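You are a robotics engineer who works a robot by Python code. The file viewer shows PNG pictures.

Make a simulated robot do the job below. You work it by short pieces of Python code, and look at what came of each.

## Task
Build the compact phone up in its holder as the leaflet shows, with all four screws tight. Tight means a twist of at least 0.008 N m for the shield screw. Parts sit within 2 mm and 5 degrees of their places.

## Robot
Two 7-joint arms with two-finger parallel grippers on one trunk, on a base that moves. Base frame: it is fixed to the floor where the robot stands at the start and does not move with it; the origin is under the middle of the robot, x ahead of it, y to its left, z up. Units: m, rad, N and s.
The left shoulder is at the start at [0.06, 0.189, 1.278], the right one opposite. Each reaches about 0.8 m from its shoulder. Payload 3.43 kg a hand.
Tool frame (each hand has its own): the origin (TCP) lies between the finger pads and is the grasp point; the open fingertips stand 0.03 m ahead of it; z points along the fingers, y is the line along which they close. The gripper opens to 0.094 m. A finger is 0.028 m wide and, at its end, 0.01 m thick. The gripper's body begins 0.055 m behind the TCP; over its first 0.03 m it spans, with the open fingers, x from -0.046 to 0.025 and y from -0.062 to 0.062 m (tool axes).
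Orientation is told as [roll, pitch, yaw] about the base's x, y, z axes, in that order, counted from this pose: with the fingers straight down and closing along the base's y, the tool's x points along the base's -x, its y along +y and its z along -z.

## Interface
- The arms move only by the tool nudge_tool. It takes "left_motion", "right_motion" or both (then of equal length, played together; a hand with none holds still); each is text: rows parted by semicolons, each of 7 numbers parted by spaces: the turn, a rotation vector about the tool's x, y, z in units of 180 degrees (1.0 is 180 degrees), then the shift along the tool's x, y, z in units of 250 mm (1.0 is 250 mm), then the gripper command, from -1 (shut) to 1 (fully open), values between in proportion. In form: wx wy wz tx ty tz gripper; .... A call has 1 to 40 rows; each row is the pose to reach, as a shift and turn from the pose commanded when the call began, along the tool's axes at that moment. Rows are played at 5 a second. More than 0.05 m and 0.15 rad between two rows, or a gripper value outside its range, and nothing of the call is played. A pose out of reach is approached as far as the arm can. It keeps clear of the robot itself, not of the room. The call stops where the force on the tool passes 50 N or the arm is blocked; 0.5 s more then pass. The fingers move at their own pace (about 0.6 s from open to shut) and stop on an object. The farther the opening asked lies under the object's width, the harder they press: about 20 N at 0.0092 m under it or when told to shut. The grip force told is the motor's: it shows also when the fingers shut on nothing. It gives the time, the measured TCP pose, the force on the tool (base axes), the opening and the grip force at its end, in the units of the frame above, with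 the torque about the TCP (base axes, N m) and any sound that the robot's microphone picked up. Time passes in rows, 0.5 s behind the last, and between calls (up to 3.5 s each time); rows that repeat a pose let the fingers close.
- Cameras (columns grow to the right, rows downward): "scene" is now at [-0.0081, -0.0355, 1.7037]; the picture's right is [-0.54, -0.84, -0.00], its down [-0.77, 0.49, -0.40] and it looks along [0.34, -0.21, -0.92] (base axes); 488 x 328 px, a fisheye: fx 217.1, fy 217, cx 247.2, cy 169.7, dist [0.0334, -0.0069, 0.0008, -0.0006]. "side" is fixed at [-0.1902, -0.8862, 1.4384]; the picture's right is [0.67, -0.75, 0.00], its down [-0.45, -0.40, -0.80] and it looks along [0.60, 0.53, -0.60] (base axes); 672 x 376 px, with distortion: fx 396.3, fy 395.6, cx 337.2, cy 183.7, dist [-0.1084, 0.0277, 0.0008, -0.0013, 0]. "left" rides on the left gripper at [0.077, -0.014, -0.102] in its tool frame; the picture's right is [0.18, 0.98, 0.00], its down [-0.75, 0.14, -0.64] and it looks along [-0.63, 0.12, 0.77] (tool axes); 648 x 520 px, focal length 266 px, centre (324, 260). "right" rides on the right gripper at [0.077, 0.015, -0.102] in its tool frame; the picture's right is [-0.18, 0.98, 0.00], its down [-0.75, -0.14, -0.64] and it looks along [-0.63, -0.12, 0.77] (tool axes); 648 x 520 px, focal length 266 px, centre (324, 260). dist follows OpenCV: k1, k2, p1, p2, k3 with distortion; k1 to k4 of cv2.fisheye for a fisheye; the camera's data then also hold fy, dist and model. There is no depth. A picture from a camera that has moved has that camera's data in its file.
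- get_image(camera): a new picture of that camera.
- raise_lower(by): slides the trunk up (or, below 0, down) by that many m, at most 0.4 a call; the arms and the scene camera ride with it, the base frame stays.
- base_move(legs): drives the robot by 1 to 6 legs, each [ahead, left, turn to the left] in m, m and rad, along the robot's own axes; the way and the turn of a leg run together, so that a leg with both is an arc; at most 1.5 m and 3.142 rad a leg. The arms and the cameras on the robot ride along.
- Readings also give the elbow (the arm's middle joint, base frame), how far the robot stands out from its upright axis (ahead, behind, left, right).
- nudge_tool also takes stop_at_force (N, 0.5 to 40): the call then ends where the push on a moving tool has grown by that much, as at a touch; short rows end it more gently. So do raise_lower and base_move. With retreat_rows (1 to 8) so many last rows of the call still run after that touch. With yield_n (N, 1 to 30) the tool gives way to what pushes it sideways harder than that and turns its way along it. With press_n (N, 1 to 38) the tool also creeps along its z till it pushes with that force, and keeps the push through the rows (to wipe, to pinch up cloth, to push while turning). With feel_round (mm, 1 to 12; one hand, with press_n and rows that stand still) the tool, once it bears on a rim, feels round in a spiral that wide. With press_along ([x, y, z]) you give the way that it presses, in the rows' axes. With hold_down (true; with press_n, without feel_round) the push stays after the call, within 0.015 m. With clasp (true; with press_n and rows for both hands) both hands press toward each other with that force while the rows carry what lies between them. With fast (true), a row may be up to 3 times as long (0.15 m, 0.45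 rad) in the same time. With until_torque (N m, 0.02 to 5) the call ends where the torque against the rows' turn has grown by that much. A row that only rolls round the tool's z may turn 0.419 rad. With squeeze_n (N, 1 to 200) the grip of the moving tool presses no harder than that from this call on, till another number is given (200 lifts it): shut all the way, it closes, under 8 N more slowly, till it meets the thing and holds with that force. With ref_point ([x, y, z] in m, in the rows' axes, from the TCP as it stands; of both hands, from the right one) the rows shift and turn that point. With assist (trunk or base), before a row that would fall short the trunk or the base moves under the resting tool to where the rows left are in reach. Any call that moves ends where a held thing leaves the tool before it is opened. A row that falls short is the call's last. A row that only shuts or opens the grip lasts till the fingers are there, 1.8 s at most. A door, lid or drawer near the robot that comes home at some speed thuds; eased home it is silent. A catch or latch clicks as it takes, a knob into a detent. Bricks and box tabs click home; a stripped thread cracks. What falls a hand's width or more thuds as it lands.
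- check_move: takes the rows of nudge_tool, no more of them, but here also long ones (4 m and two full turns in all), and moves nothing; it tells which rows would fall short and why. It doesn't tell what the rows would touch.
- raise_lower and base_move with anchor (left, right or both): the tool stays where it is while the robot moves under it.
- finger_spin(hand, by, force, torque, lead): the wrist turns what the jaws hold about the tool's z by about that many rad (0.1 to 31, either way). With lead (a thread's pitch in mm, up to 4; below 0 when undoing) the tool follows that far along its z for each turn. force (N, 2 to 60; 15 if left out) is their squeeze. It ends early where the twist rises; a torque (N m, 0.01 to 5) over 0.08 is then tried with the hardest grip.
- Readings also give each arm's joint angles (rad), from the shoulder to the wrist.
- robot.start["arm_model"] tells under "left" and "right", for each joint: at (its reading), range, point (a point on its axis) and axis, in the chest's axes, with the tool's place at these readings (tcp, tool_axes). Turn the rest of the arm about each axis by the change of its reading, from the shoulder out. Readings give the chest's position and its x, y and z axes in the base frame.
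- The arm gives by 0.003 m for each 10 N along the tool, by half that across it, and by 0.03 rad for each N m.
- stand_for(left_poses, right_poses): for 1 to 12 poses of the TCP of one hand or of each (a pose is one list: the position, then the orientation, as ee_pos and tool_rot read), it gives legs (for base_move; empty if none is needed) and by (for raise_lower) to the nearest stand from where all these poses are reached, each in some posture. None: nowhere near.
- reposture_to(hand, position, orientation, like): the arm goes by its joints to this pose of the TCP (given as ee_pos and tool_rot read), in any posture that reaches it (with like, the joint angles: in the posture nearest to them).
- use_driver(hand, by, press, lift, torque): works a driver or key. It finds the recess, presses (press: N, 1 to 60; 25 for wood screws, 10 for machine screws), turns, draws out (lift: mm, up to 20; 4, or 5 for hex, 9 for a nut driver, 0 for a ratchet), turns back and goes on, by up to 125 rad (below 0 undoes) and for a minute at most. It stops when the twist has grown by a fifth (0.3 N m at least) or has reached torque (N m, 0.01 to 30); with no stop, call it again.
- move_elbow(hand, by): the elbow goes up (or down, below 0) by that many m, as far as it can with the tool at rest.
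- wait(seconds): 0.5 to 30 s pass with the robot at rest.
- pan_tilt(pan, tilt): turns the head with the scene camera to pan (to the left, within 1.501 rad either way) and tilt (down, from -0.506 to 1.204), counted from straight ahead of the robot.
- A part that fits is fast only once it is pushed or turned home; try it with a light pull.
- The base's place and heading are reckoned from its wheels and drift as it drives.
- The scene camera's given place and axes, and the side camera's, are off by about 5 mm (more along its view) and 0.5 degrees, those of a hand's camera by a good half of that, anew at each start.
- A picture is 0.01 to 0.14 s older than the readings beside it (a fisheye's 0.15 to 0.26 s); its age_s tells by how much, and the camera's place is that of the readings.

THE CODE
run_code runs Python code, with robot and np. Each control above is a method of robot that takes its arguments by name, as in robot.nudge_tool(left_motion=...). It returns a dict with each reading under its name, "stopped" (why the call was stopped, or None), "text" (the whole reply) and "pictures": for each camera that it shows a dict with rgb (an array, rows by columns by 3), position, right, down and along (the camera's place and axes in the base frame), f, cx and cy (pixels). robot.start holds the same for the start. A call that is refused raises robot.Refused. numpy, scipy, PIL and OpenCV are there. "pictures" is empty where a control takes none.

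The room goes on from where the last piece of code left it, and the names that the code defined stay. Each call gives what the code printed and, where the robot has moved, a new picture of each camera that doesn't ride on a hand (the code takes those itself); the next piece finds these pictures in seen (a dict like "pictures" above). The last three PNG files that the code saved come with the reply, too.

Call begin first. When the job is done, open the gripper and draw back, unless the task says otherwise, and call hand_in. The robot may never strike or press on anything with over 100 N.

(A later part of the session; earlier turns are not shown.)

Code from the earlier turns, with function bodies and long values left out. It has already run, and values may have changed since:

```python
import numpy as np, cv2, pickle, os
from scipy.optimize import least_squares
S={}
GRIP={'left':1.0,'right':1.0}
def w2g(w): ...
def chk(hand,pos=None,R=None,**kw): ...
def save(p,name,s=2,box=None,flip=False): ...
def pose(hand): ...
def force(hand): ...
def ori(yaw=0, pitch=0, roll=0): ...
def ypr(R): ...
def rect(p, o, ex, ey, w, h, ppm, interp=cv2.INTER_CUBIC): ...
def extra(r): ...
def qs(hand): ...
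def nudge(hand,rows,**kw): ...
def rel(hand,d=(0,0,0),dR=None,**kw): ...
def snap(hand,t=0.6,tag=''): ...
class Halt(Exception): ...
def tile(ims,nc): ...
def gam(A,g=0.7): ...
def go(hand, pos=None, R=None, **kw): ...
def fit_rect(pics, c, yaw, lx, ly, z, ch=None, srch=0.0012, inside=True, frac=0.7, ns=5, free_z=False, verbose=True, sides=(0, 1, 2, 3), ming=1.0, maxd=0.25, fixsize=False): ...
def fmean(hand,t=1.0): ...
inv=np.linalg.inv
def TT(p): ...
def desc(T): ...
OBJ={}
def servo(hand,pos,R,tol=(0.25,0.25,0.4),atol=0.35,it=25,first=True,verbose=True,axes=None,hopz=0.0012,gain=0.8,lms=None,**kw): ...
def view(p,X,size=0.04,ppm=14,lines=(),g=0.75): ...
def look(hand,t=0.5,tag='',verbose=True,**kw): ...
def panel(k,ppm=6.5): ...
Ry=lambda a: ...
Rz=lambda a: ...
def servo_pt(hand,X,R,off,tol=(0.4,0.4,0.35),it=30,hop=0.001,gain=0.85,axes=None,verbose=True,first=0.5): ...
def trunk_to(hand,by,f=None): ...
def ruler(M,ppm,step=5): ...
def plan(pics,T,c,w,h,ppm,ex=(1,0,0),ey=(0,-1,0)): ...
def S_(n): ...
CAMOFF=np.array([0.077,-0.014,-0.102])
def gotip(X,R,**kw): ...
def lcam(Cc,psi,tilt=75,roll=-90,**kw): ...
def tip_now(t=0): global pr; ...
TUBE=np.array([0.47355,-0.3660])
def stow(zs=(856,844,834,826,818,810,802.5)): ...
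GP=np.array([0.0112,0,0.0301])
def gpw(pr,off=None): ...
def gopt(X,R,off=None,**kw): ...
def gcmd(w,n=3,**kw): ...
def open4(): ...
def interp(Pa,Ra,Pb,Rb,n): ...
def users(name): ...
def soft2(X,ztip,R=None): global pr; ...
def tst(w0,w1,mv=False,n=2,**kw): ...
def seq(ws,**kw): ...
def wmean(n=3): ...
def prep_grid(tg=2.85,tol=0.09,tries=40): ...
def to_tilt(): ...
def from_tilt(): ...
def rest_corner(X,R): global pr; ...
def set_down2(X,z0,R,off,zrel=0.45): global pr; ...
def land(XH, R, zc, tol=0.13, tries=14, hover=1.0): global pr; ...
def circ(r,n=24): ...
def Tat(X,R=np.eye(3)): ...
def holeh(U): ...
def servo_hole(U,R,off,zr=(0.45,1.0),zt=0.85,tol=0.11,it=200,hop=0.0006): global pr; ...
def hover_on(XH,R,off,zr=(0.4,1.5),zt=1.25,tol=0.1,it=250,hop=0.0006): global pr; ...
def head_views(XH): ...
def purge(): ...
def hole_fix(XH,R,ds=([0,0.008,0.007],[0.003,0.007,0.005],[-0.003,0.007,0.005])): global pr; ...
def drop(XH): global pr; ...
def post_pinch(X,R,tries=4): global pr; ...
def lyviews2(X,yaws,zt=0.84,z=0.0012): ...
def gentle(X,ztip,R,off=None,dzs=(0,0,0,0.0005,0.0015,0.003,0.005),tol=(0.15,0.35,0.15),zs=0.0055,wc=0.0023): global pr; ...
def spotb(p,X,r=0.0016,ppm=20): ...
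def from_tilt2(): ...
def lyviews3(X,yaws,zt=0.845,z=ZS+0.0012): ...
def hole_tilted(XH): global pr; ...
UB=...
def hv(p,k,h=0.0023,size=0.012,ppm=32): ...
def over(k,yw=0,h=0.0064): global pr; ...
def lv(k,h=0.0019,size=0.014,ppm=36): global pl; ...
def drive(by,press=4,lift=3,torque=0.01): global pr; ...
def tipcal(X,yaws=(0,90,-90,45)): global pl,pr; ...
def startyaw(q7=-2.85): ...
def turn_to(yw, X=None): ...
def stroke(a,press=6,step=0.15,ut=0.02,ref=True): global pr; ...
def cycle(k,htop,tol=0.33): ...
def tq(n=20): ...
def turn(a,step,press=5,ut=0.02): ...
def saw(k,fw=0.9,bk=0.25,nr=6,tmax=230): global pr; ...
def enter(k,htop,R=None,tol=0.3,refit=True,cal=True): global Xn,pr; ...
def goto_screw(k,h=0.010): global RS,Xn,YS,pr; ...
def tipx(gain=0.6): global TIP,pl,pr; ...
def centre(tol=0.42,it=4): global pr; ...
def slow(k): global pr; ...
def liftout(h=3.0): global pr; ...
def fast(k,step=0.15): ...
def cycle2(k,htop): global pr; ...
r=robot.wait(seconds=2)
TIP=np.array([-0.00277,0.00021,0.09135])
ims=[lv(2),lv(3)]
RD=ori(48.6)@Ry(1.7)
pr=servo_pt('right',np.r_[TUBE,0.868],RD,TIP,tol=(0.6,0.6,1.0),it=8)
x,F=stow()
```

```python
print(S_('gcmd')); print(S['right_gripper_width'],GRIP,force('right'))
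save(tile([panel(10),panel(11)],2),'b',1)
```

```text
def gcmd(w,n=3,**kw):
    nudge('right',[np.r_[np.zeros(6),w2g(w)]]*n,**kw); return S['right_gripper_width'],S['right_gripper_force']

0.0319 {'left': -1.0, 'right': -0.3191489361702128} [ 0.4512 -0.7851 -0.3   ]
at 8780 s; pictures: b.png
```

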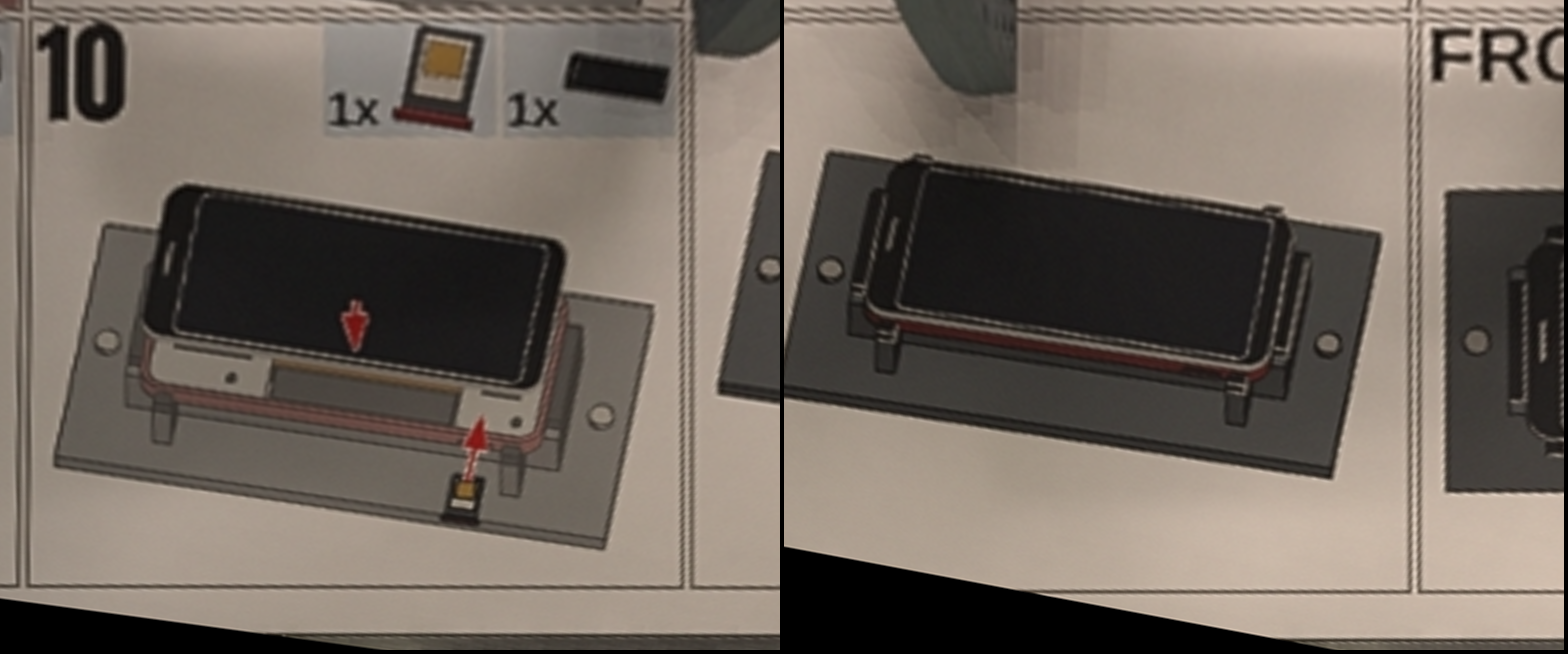

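```python
pr=look('right',0,verbose=False)
r=rel('right',[0,0,0.07],step=0.006,quiet=True,stop_at_force=4); print(r['stopped'],pose('right')[0])
purge()
SIM=np.array([0.4176,-0.2970,0.812]); VS=[]
for (dx,dy,z,yw) in [(0,0,0.93,48),(0.0,0.0,0.872,0),(0,0,0.872,90),(0,0,0.872,180),(0,0,0.872,90)][:4]:
    go('right',(SIM[0]+dx,SIM[1]+dy,z),ori(yw),quiet=True,**({'grip':w2g(0.06)} if z>0.9 else {})); VS.append(look('right',verbose=False))
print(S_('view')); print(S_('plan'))
save(tile([view(p,SIM,0.032,15,g=0.7) for p in VS],2),'b',1)
```

```text
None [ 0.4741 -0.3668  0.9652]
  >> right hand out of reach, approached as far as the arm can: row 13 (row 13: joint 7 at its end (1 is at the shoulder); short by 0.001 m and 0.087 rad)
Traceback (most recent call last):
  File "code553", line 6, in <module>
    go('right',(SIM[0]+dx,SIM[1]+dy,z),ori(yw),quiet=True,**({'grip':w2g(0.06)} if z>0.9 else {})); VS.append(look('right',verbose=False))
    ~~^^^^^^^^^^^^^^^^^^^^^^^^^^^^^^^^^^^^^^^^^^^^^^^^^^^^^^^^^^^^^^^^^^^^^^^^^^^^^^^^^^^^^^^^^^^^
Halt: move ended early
at 8795 s; pictures: scene, side
```

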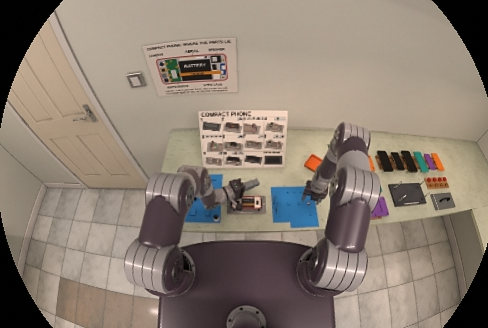

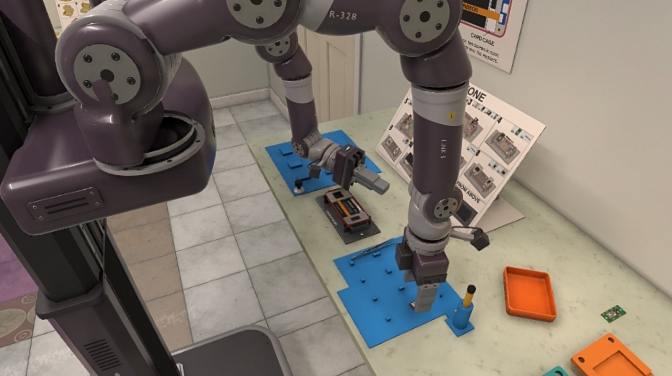

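```python
VS.append(look('right',verbose=False)); print(qs('right'),S['chest position'])
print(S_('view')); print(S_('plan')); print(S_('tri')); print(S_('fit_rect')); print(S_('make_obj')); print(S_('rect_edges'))
save(tile([view(p,SIM,0.032,15,g=0.7) for p in VS],2),'b',1)
```

```text
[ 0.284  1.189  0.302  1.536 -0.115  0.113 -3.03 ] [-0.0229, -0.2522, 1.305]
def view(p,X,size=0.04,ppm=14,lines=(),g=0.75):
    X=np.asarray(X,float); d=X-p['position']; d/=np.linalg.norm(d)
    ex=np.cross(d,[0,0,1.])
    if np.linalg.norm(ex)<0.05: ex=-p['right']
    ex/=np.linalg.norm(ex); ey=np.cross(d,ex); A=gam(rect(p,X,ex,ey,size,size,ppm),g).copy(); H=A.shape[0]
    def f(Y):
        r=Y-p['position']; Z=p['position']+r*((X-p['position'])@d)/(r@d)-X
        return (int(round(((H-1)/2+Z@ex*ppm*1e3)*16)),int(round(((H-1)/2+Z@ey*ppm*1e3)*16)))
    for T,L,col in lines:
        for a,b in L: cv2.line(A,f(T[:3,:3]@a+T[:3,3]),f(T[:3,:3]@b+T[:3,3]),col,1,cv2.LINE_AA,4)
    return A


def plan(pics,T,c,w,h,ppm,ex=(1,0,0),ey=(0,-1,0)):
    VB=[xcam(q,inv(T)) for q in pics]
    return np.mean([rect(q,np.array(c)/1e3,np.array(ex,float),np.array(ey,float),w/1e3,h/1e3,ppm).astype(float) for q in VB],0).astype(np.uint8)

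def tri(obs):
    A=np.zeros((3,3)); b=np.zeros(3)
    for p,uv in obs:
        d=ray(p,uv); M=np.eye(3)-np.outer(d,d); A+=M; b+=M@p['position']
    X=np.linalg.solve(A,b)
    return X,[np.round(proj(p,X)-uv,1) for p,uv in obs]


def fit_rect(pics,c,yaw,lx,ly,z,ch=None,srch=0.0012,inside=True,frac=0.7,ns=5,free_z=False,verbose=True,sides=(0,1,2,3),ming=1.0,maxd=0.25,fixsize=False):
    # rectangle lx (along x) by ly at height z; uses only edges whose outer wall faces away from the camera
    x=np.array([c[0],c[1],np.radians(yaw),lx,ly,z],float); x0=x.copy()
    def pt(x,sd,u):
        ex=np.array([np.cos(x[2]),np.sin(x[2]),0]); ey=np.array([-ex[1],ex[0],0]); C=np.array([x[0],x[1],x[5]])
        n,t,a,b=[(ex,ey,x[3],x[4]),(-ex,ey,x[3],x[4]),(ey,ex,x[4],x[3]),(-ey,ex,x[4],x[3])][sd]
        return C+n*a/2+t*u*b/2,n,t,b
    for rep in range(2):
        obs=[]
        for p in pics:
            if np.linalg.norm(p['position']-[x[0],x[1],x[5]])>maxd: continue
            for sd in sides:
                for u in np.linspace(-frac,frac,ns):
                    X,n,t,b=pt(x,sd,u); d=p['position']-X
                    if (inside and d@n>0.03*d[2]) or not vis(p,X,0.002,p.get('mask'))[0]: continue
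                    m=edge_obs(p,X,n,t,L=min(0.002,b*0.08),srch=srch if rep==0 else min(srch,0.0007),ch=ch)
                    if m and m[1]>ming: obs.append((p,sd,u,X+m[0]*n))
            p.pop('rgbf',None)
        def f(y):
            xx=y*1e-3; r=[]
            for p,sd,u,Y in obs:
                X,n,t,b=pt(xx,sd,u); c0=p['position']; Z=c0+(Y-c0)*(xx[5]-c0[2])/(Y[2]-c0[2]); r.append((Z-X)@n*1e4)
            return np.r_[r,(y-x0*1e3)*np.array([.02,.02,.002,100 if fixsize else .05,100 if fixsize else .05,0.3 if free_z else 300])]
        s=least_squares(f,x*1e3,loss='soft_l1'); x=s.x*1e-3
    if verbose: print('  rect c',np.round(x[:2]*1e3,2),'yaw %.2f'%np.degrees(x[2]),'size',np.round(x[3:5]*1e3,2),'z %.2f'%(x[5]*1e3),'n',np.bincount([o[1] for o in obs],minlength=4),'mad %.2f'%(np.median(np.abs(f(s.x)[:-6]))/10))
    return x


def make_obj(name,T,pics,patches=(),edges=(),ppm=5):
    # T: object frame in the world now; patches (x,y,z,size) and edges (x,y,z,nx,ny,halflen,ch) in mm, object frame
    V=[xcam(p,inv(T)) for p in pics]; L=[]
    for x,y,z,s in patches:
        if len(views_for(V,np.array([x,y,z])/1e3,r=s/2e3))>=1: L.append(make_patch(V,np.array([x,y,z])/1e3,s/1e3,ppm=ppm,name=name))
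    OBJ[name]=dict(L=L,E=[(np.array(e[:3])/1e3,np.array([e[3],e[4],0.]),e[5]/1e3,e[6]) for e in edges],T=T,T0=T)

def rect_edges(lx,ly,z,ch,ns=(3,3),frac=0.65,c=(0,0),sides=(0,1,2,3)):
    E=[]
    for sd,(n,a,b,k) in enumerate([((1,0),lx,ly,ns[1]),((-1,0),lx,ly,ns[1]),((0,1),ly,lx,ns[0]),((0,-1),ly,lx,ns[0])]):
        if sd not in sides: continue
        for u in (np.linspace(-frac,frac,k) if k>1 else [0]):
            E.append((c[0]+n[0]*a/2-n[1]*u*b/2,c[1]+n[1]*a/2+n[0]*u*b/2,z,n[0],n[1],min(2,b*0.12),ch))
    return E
at 8795 s; pictures: scene, side, b.png
```

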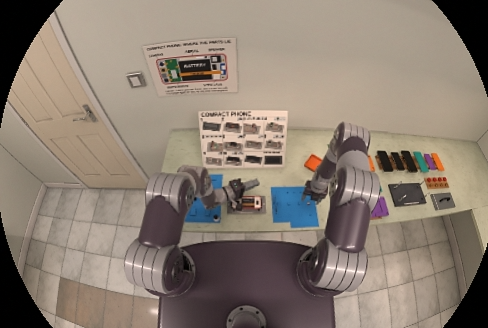

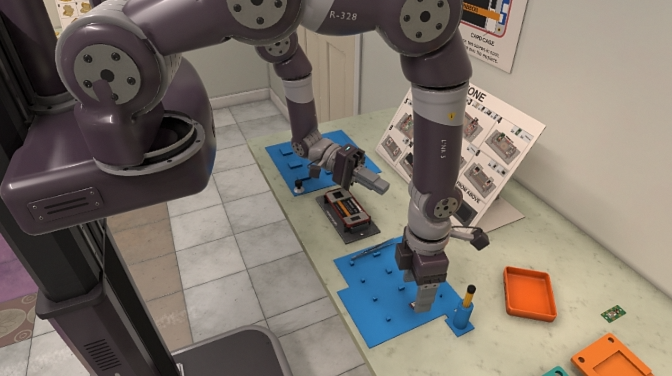

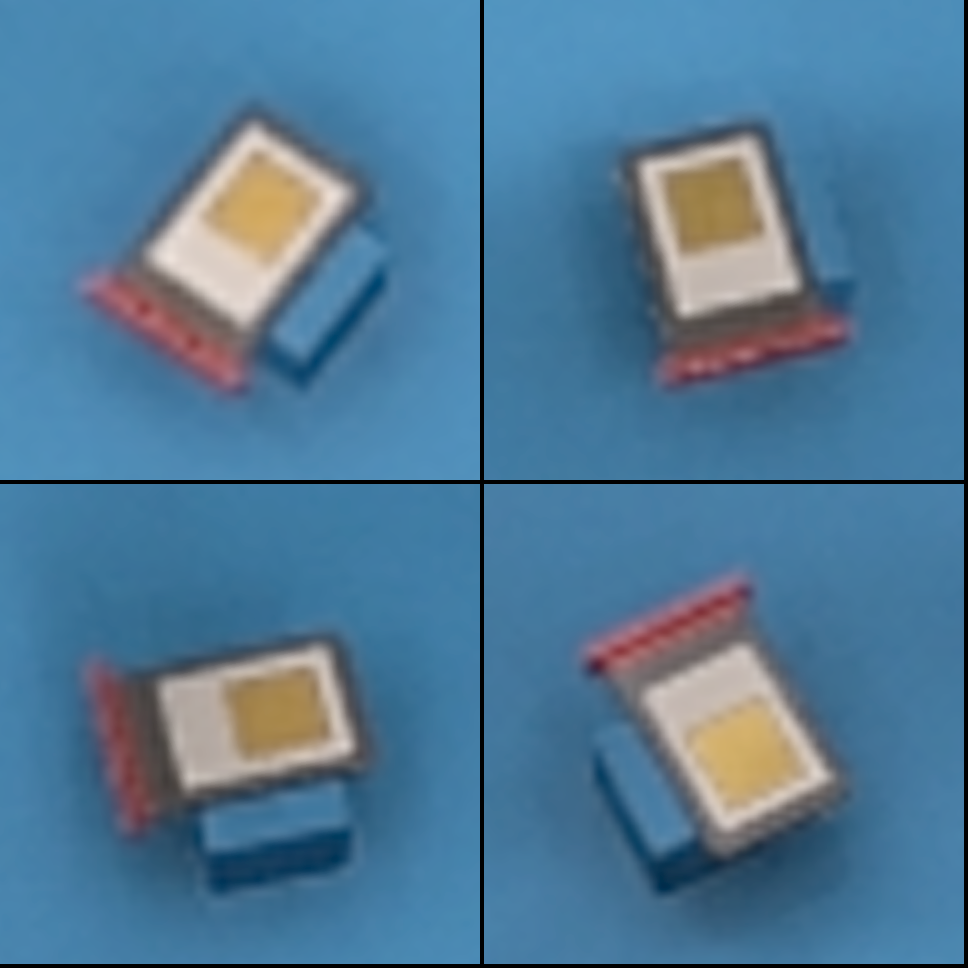

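```python
ims=[]
for z in (811.0,812.0,813.0):
    A=plan(VS[1:],np.eye(4),(417.6,-297,z),26,22,20); ims.append(ruler(gam(A,0.7),20,1))
for p in VS[1:]:
    A=plan([p],np.eye(4),(417.6,-297,812),26,22,20); ims.append(ruler(gam(A,0.7),20,1))
save(tile(ims,3),'b',1)
xs=fit_rect(VS,(0.4193,-0.297),0.8,0.012,0.0086,0.812,inside=False,free_z=True,srch=0.0009)
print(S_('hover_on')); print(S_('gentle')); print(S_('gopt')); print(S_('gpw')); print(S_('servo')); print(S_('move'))
```

```text
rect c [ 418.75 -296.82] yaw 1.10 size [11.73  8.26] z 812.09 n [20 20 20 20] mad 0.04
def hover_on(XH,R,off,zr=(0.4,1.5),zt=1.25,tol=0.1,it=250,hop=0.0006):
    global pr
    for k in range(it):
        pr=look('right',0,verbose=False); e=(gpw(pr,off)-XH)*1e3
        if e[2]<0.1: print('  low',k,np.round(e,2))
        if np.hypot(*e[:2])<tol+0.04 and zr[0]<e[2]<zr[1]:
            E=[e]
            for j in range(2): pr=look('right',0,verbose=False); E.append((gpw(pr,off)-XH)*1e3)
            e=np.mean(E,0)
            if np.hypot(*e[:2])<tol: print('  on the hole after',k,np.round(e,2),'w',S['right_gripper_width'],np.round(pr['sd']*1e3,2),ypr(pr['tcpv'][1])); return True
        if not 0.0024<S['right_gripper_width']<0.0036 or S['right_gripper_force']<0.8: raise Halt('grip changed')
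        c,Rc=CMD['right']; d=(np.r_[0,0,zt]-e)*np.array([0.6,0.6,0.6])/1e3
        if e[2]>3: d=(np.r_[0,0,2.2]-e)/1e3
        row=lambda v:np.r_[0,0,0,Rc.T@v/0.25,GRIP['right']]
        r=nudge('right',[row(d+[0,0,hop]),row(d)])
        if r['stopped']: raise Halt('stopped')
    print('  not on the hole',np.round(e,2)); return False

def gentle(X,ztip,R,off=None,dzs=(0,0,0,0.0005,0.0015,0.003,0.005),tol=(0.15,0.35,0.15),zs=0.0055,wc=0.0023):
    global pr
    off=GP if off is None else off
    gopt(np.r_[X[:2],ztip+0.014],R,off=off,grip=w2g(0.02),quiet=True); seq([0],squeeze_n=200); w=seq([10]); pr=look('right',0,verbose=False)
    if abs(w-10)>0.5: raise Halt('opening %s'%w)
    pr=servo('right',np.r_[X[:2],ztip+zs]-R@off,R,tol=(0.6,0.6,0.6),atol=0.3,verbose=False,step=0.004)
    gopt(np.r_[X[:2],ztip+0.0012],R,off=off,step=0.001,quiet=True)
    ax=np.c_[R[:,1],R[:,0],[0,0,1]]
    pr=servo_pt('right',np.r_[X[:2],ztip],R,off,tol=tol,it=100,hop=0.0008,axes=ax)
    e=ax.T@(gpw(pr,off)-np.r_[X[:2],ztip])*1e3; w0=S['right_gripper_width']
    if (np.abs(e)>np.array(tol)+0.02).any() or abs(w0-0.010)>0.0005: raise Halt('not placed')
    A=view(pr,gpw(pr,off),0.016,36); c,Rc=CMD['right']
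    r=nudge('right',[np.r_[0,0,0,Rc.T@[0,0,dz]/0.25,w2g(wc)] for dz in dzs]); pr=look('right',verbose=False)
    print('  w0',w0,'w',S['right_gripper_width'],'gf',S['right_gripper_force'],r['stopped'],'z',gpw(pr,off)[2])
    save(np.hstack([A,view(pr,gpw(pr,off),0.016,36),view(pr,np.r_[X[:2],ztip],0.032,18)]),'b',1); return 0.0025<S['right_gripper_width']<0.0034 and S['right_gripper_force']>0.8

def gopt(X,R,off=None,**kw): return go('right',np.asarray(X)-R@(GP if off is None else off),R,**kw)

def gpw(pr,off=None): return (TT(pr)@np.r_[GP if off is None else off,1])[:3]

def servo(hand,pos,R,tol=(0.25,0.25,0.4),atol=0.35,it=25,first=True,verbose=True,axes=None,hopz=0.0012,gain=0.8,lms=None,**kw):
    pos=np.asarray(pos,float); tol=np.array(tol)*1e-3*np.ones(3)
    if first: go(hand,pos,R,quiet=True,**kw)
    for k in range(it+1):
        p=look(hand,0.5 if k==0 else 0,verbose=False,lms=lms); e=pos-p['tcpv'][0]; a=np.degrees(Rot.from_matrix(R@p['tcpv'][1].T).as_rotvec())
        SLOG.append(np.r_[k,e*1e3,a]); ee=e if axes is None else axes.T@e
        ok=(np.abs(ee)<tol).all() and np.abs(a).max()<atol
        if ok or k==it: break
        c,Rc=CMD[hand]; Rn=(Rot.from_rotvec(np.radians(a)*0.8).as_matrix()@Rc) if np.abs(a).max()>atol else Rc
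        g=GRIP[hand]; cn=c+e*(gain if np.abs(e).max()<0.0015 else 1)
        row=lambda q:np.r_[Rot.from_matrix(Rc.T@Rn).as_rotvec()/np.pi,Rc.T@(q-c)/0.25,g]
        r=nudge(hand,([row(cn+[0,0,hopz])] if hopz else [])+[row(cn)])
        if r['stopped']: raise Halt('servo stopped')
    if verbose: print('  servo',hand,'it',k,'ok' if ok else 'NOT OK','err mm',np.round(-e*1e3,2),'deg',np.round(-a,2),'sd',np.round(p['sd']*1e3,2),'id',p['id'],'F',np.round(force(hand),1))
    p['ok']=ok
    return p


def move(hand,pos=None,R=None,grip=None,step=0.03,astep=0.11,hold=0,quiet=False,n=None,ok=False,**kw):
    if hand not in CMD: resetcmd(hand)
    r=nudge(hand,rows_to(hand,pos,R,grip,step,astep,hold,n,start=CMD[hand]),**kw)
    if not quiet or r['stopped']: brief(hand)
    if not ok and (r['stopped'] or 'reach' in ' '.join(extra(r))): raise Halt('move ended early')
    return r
at 8795 s; pictures: b.png
```

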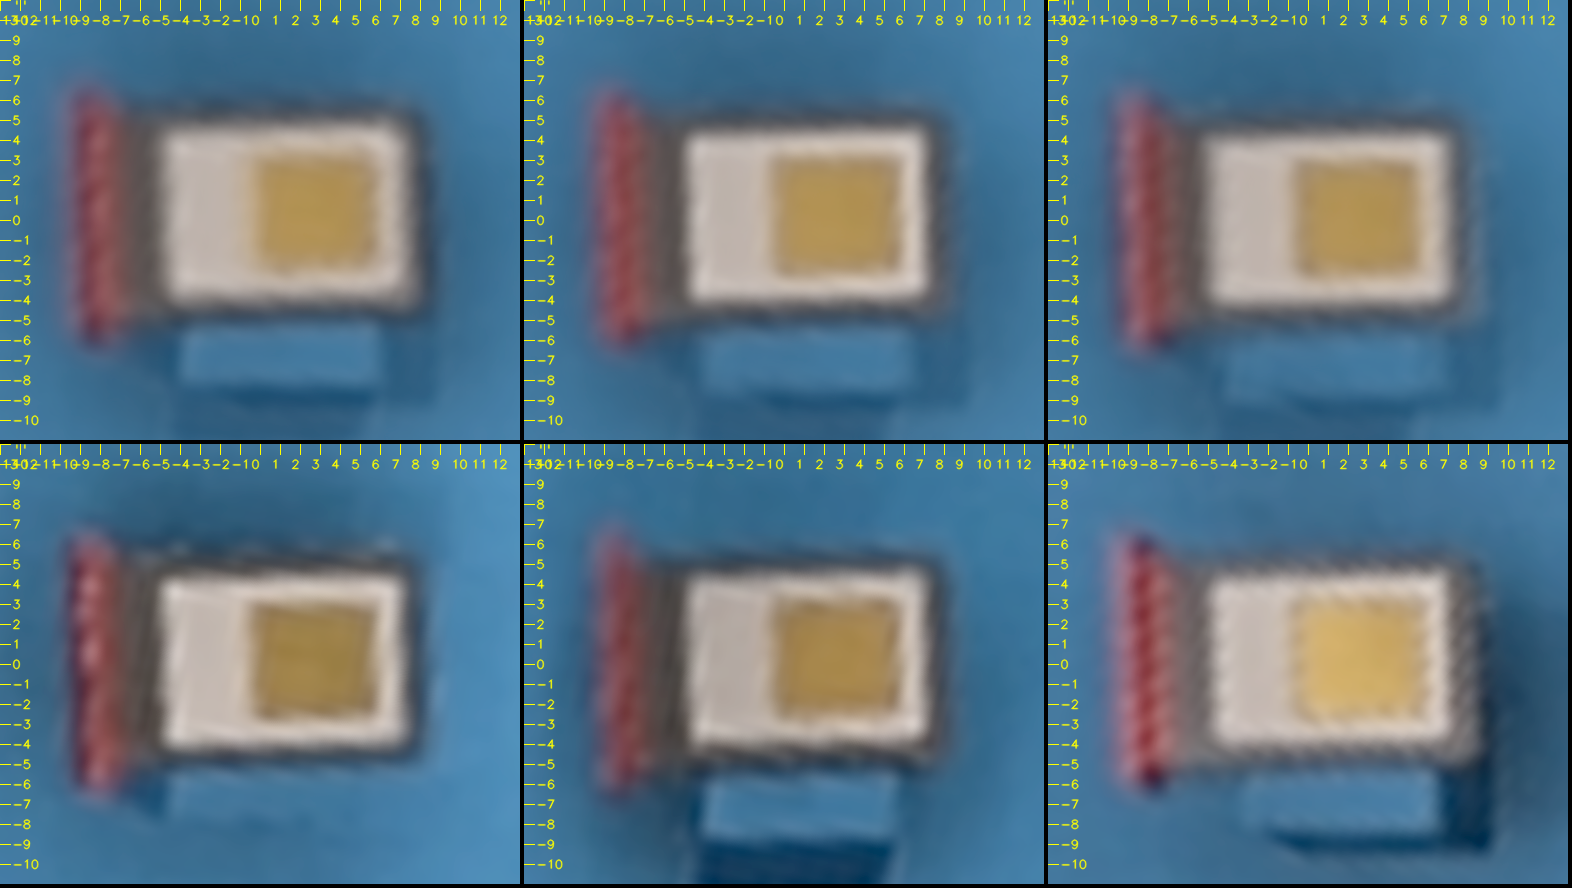

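```python
go('right',(0.41,-0.27,0.93),ori(120),quiet=True); go('right',(0.41,-0.27,0.93),ori(0),quiet=True); pr=look('right',verbose=False)
pl=look('left',0,verbose=False); print(pl['position'],qs('left'),S['chest position'])
def lpose(Cc,psi,tilt,roll):
    R=Rz(psi)@Ry(-tilt)@ori(0)@Rz(roll); return np.asarray(Cc,float)-R@CAMOFF,R
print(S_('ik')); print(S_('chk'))
for a in [((0.35,0.03,0.95),-50,80,-90),((0.36,0.05,0.92),-40,78,0),((0.325,-0.03,0.90),-15,78,0),((0.325,-0.035,0.845),-15,78,0),((0.33,-0.02,0.845),-30,78,0)]:
    P,R=lpose(*a); print(a,np.round(P,3),chk('left',P,R)[:200])
```

```text
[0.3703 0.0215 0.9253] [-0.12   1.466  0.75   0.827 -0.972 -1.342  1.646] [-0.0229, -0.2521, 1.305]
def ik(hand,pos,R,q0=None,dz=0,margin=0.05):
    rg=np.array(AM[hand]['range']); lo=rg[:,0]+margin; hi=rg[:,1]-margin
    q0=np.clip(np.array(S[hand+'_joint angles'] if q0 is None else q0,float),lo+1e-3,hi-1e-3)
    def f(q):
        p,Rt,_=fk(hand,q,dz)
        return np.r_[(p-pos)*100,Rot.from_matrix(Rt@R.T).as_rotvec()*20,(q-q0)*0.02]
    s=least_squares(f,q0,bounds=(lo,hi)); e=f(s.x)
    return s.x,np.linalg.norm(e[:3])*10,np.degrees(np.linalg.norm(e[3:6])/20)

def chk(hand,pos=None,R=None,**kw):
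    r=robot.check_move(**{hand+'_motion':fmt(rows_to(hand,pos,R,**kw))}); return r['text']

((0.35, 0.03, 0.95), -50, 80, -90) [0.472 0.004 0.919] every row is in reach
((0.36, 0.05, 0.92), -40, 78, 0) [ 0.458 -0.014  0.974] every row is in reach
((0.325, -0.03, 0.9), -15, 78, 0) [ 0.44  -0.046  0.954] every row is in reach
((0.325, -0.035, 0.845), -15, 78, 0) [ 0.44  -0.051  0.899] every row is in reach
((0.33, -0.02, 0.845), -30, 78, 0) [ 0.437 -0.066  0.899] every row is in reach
at 8802 s; pictures: scene, side
```

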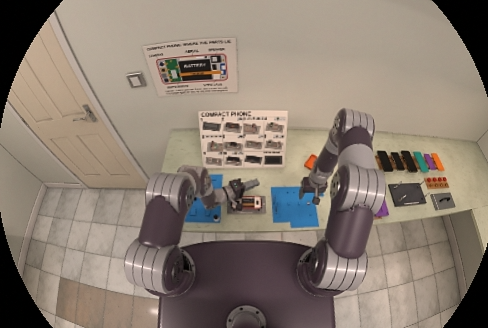

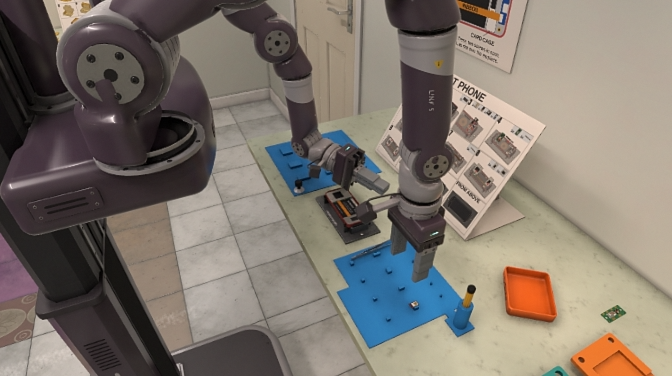

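```python
def lgo(Cc,psi,tilt,roll,**kw):
    P,R=lpose(Cc,psi,tilt,roll); t=chk('left',P,R)
    if 'every row' not in t: raise Halt(t)
    go('left',P,R,quiet=True,**kw)
lgo((0.35,0.03,0.995),-50,80,-90,step=0.012)
lgo((0.36,0.05,0.92),-40,78,0,step=0.012)
lgo((0.325,-0.03,0.90),-15,78,0,step=0.012)
print(qs('left'),pose('left')[0])
lgo((0.325,-0.035,0.865),-15,78,0,step=0.004,stop_at_force=3)
p1=snap('left',0.5,''); save(p1['rgb'],'b',1); print(p1['position'])
```

```text
[-0.773  1.028  1.143  1.04   0.506 -1.424  0.033] [ 0.442  -0.0468  0.9542]
[ 0.3257 -0.036   0.8646]
at 8811 s; pictures: scene, side, b.png
```

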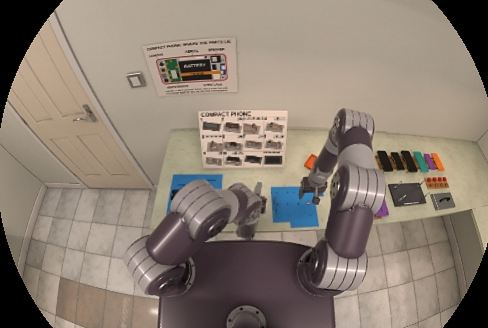

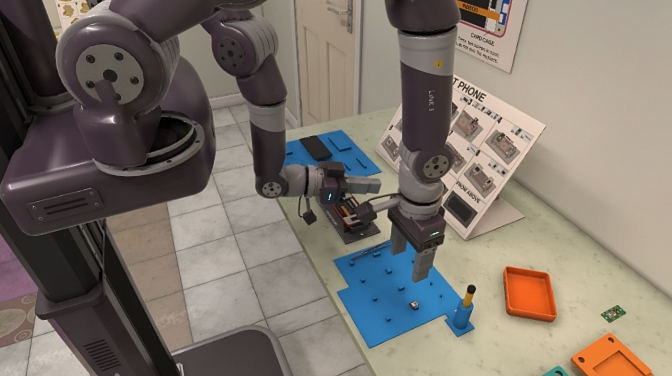

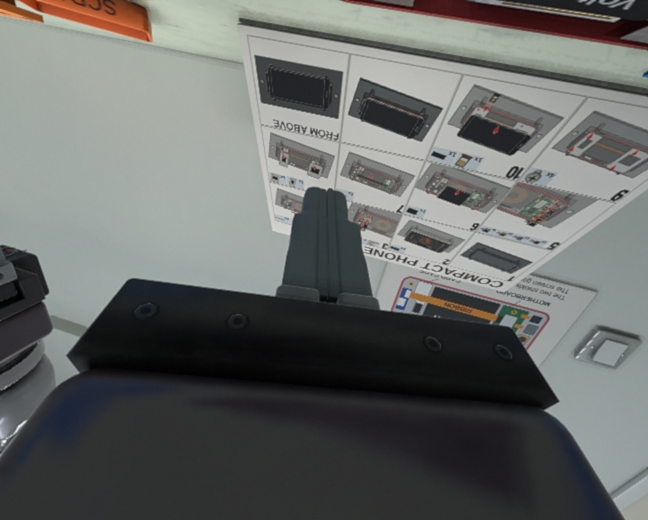

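```python
lgo((0.332,-0.036,0.865),-10,70,0,step=0.004,astep=0.05,stop_at_force=3)
lgo((0.334,-0.036,0.840),-10,70,0,step=0.003,stop_at_force=3)
p1=snap('left',0.5,''); print(p1['position'],force('left'))
save(p1['rgb'][::-1,::-1].copy(),'b',1)
W1=rect(p1,np.array([0.3897,-0.046,0.827]),np.array([0,-1.,0]),np.array([0,0,-1.]),0.05,0.018,30); save(ruler(gam(W1,0.6),30,1),'c',1)
```

```text
[ 0.3356 -0.0355  0.8399] [ 0.0753  0.5782 -0.3   ]
at 8816 s; pictures: scene, side, b.png, c.png
```

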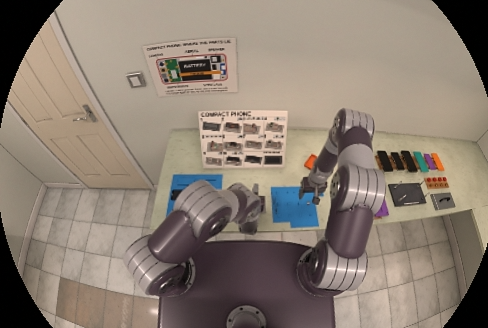

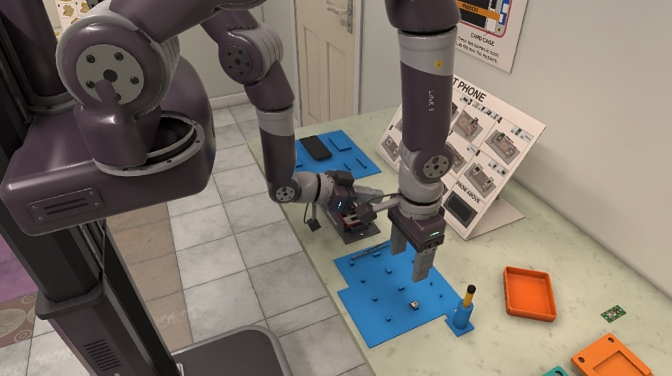

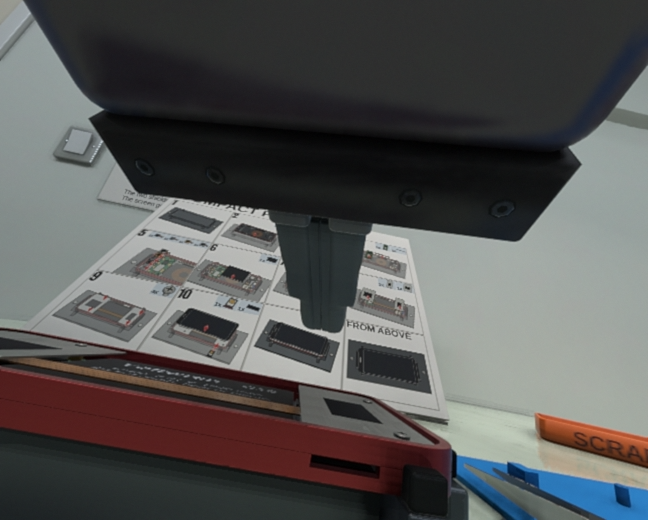

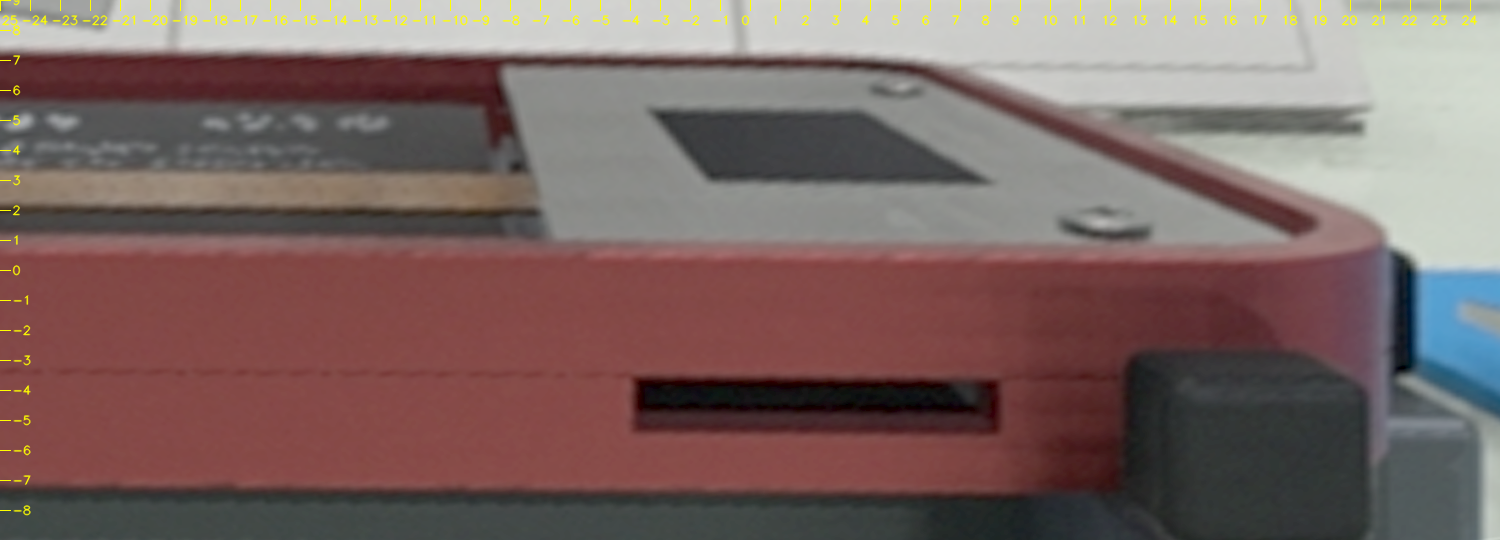

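```python
def ray1(px,py):
    X=np.array([0.3897,-0.046-(px-749.5)/30e3,0.827+(269.5-py)/30e3]); d=X-p1['position']; return d/d[0]
def fres(c):
    r=[]
    for (px,py),k in [((1106,220),3),((896,88),2)]:
        d=ray1(px,py); Y=c+d*(UB[k][0]-c[0]); r+=[Y[1]-UB[k][1],(Y[2]-831.75)*0.7]
    Y=c+ray1(750,257)*(-29.3-c[0]); r.append(Y[2]-832.3)
    return r
print(UB)
ub=np.array([UB[k] for k in range(4)],float); 
s=least_squares(fres,[-82,-35,845]); c=s.x; print(c,np.round(s.fun,2))
for nm,(px,py) in dict(tl=(633,378),tr=(999,379),bl=(633,432),br=(999,433),bottom=(750,490),post=(1126,420)).items():
    print(nm,np.round(c+ray1(px,py)*(-29.3-c[0]),2))
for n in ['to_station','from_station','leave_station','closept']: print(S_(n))
```

```text
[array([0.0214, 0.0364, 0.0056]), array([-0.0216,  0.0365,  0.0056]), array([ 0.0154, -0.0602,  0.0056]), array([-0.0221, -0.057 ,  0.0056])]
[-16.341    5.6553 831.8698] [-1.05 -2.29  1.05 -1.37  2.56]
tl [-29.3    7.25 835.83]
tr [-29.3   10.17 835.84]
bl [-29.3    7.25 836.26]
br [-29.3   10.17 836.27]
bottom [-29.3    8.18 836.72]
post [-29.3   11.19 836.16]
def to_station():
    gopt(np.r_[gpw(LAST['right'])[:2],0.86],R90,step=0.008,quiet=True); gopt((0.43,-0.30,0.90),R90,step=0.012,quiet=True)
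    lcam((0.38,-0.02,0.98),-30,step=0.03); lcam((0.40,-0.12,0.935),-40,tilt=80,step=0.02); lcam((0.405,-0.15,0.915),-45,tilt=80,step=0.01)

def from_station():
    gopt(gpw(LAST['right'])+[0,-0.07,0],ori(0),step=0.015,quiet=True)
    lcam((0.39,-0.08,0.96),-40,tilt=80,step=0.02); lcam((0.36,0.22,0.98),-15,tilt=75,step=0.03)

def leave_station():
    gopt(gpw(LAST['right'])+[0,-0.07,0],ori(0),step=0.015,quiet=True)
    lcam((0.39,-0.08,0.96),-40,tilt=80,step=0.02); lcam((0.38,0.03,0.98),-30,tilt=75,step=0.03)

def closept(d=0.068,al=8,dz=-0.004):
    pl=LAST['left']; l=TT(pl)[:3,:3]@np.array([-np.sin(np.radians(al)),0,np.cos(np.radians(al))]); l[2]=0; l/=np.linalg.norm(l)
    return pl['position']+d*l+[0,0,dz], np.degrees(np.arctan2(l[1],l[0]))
at 8816 s; pictures: none, as the robot has not moved
```

```python
ub=np.array([UB[k] for k in range(4)],float)*1e3
def fres(c):
    r=[]
    for (px,py),k in [((1106,220),3),((896,88),2)]:
        d=ray1(px,py); Y=c+d*(ub[k][0]-c[0]); r+=[Y[1]-ub[k][1],(Y[2]-831.75)*0.7]
    Y=c+ray1(750,257)*(-29.3-c[0]); r.append(Y[2]-832.3)
    return r
s=least_squares(fres,[-82,-35,845]); c=s.x; print(c,np.round(s.fun,2),desc(OBJ['housing']['T']))
for nm,(px,py) in dict(tl=(633,378),tr=(999,379),bl=(633,432),br=(999,433),bottom=(750,490),post=(1126,420),rim=(750,257),rim2=(1100,261)).items():
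    print(nm,np.round(c+ray1(px,py)*(-29.3-c[0]),2))
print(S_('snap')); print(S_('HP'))
```

```text
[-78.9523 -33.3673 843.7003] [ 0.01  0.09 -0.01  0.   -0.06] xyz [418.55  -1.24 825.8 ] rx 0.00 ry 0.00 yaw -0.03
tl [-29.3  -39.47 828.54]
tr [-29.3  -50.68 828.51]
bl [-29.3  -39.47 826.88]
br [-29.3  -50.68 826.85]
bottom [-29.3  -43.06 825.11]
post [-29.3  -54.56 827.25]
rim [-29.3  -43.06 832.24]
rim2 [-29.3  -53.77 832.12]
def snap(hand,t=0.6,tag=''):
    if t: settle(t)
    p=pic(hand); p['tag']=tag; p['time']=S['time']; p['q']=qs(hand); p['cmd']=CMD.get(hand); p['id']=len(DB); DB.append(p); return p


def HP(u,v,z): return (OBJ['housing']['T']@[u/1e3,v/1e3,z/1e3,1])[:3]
at 8816 s; pictures: none, as the robot has not moved
```

```python
SLOTV,SLOTZ=-45.07,827.70
lgo((0.332,-0.036,0.87),-10,70,0,step=0.005,stop_at_force=4)
lgo((0.325,-0.03,0.91),-15,78,0,step=0.010)
lgo((0.36,0.05,0.93),-40,78,0,step=0.012)
lgo((0.35,0.03,0.995),-50,80,-90,step=0.012)
pl=lcam((0.36,0.12,0.99),-50,tilt=80,step=0.012); print(qs('left'),pl['position'])
r=trunk_to('right',-0.03); pr=look('right',verbose=False); pl=look('left',0,verbose=False); print(pr['tcpv'][0],pl['position'],qs('right'),GP)
for yw in (-90,-179):
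    go('right',(0.40,-0.297,0.90),ori(yw),quiet=True)
pr=look('right',verbose=False); print(qs('right'),pr['sd']*1e3,ypr(pr['tcpv'][1]))
save(pr['rgb'],'b',1)
```

```text
[ 0.206  1.14   0.911  1.117 -1.072 -1.412  1.543] [0.3648 0.1215 0.9891]
[ 0.4099 -0.2698  0.8994] [0.3651 0.1217 0.9589] [ 0.227  0.953  0.396  1.669 -0.019  0.12  -0.213] [0.0112 0.     0.0301]
[ 0.307  0.939  0.412  1.672 -0.003  0.115  2.819] [0.0594 0.0546 0.0356] [-179.14   -0.15    0.07]
at 8836 s; pictures: scene, side, b.png
```

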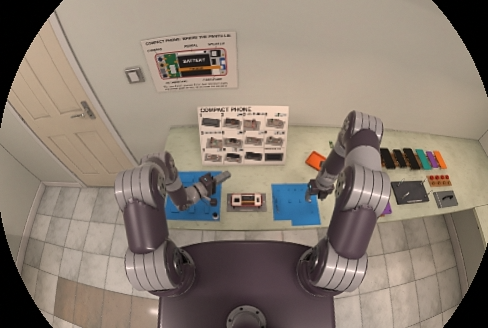

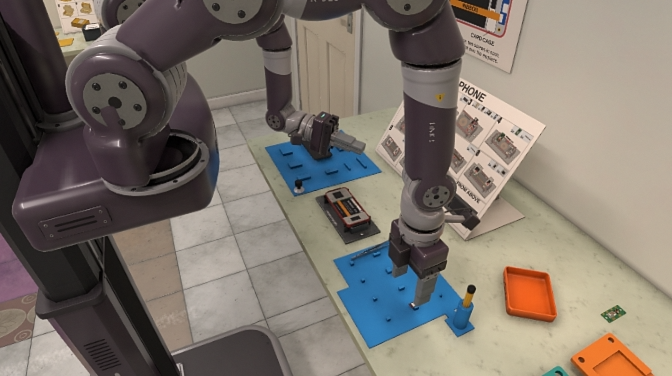

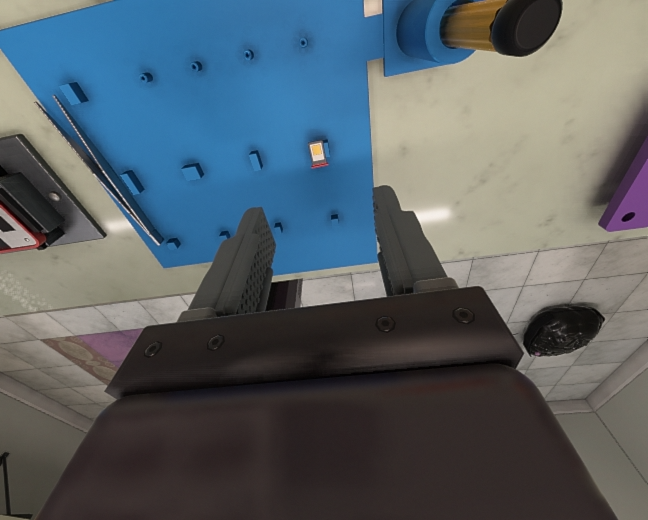

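```python
TS=np.eye(4); TS[:3,:3]=Rz(1.0); TS[:3,3]=[0.41875,-0.29682,0.81209]
RG=ori(-179.0); OFFS=np.array([0.0142,0.00015,0.0301])
XG=(TS@[-0.00715,-0.0003,-0.0033,1])[:3]; print(XG)
gopt(XG+[0,0,0.02],RG,off=OFFS,grip=w2g(0.019),quiet=True,step=0.01,hold=2)
pr=servo('right',XG+[0,0,0.0075]-RG@OFFS,RG,tol=(0.5,0.5,0.6),atol=0.25,step=0.004); print(S['right_gripper_width'])
xs=fit_rect([pr]+VS[1:],(0.41875,-0.29682),1.0,0.01173,0.00826,0.81209,inside=False,free_z=True,srch=0.0008)
xs1=fit_rect([pr],(0.41875,-0.29682),1.0,0.01173,0.00826,0.81209,inside=False,srch=0.0008)
a=view(pr,TS[:3,3],0.04,12.6,g=0.7)
gopt(XG+[0,0,0.0005],RG,off=OFFS,step=0.0012,quiet=True,stop_at_force=2)
pr=servo_pt('right',XG,RG,OFFS,tol=(0.35,0.3,0.4),it=30,hop=0.0008); print(ypr(pr['tcpv'][1]))
xs2=fit_rect([pr],(0.41875,-0.29682),1.0,0.01173,0.00826,0.81209,inside=False,srch=0.0008)
save(tile([a,view(pr,TS[:3,3],0.04,12.6,g=0.7)],2),'b',1)
```

```text
[ 0.4116 -0.2972  0.8088]
  servo right it 6 ok err mm [ 0.46 -0.22  0.05] deg [-0.03  0.1  -0.14] sd [0.04 0.04 0.05] id 6188 F [ 0.2 -0.2 -0.2]
0.0192
  rect c [ 418.73 -296.81] yaw 1.11 size [11.64  8.17] z 812.08 n [20 20 20 20] mad 0.05
  rect c [ 418.72 -296.84] yaw 1.32 size [11.46  8.03] z 812.09 n [5 5 5 5] mad 0.02
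  servo_pt it 17 ok err [ 0.14 -0.02 -0.02] F [-0.3  0.7  0.9]
[-179.13    0.17    0.04]
  rect c [ 418.73 -296.88] yaw 1.11 size [11.46  8.05] z 812.09 n [5 5 5 4] mad 0.01
at 8856 s; pictures: scene, side, b.png
```

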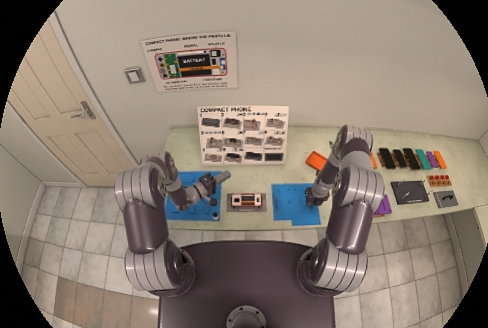

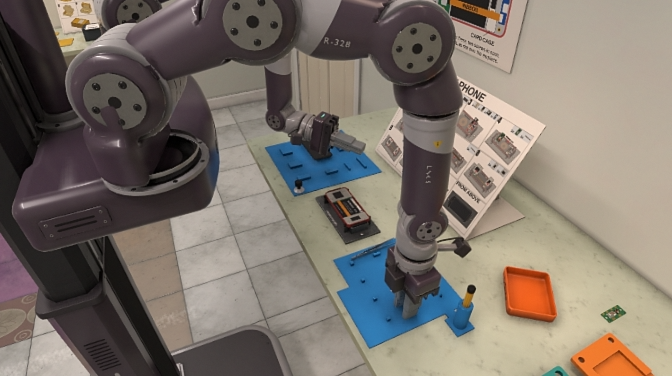

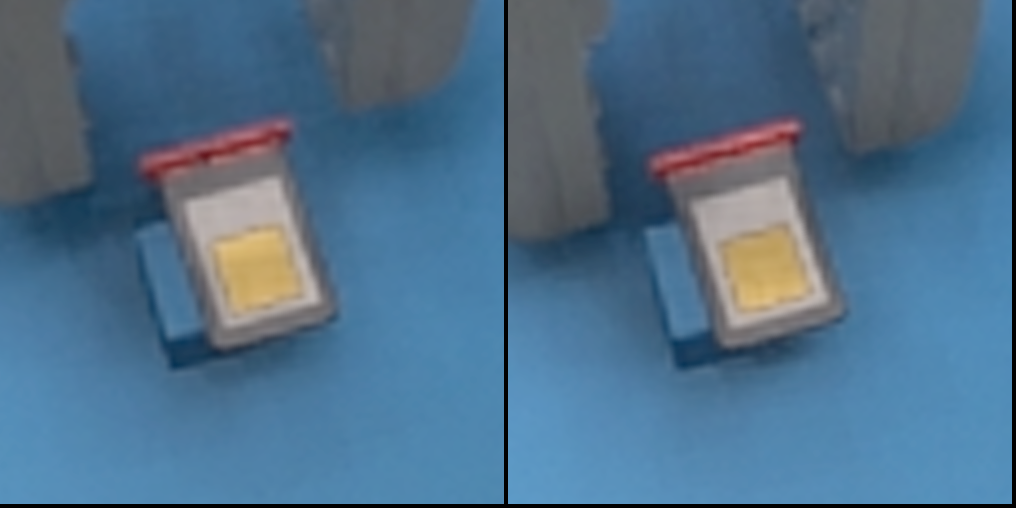

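```python
w=seq([15.5,15.5,15.5,12,12,12,12,8,8,8],squeeze_n=200); pr=look('right',verbose=False); print(w,S['right_gripper_force'],fmean('right',0.6),(gpw(pr,OFFS)-XG)*1e3)
xs2=fit_rect([pr],(0.41875,-0.2970),1.0,0.01146,0.00805,0.81209,inside=False,srch=0.0012)
a=view(pr,TS[:3,3],0.04,12.6,g=0.7); save(a,'b',1); prg=pr
```

```text
11.9 8.7 [-0.2284  0.424  -0.12  ] [ 0.128   0.336  -0.1824]
  rect c [ 418.31 -296.6 ] yaw 1.47 size [11.43  8.  ] z 812.09 n [5 0 2 2] mad 0.01
at 8860 s; pictures: scene, side, b.png
```

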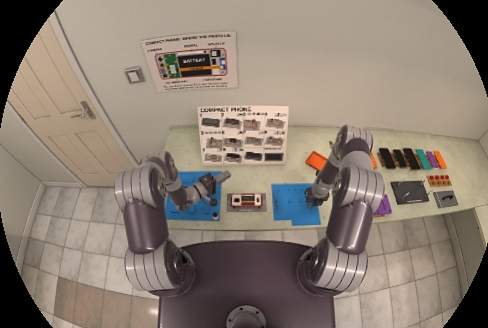

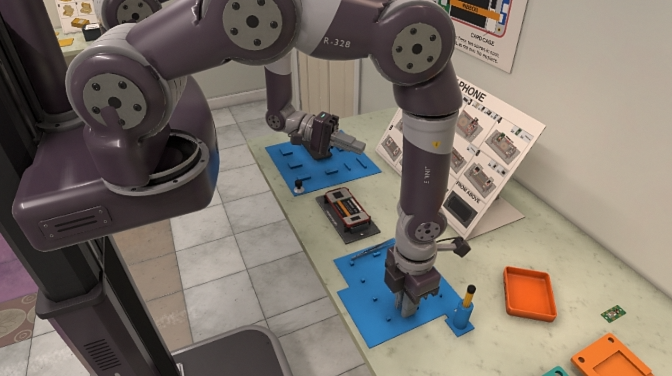

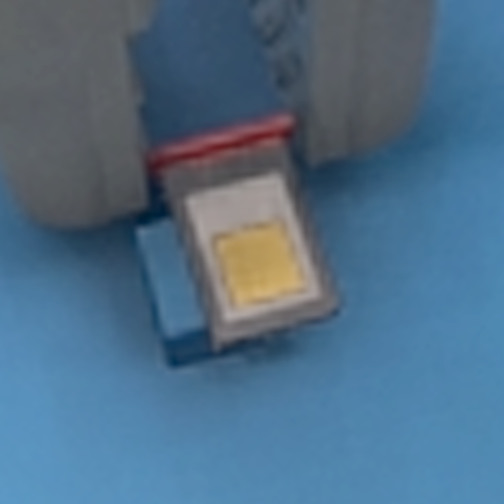

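```python
r=trunk_to('right',0.012); print(r['stopped']); pr=look('right',verbose=False); print(S['right_gripper_width'],S['right_gripper_force'],(gpw(pr,OFFS)-XG)*1e3)
TH=inv(TT(prg))@TS   # tray frame in the tool (as it lay)
Tn=TT(pr)@TH
def trayL(): 
    c=[(-8.65,-5.2),(7.15,-5.2),(7.15,5.2),(-8.65,5.2)]; L=[(np.r_[c[i],0]/1e3,np.r_[c[i+1],0]/1e3) for i in range(3)]
    c=[(-5.85,-4.1),(5.85,-4.1),(5.85,4.1),(-5.85,4.1)]; return L+[(np.r_[c[i],0]/1e3,np.r_[c[(i+1)%4],0]/1e3) for i in range(4)]
save(tile([view(pr,Tn[:3,3],0.03,17,g=0.7),view(pr,Tn[:3,3],0.03,17,g=0.7,lines=[(Tn,trayL(),(0,255,255))])],2),'b',1)
```

```text
None
0.0119 8.9 [ 0.2011 -0.1414 11.5603]
at 8861 s; pictures: scene, side, b.png
```

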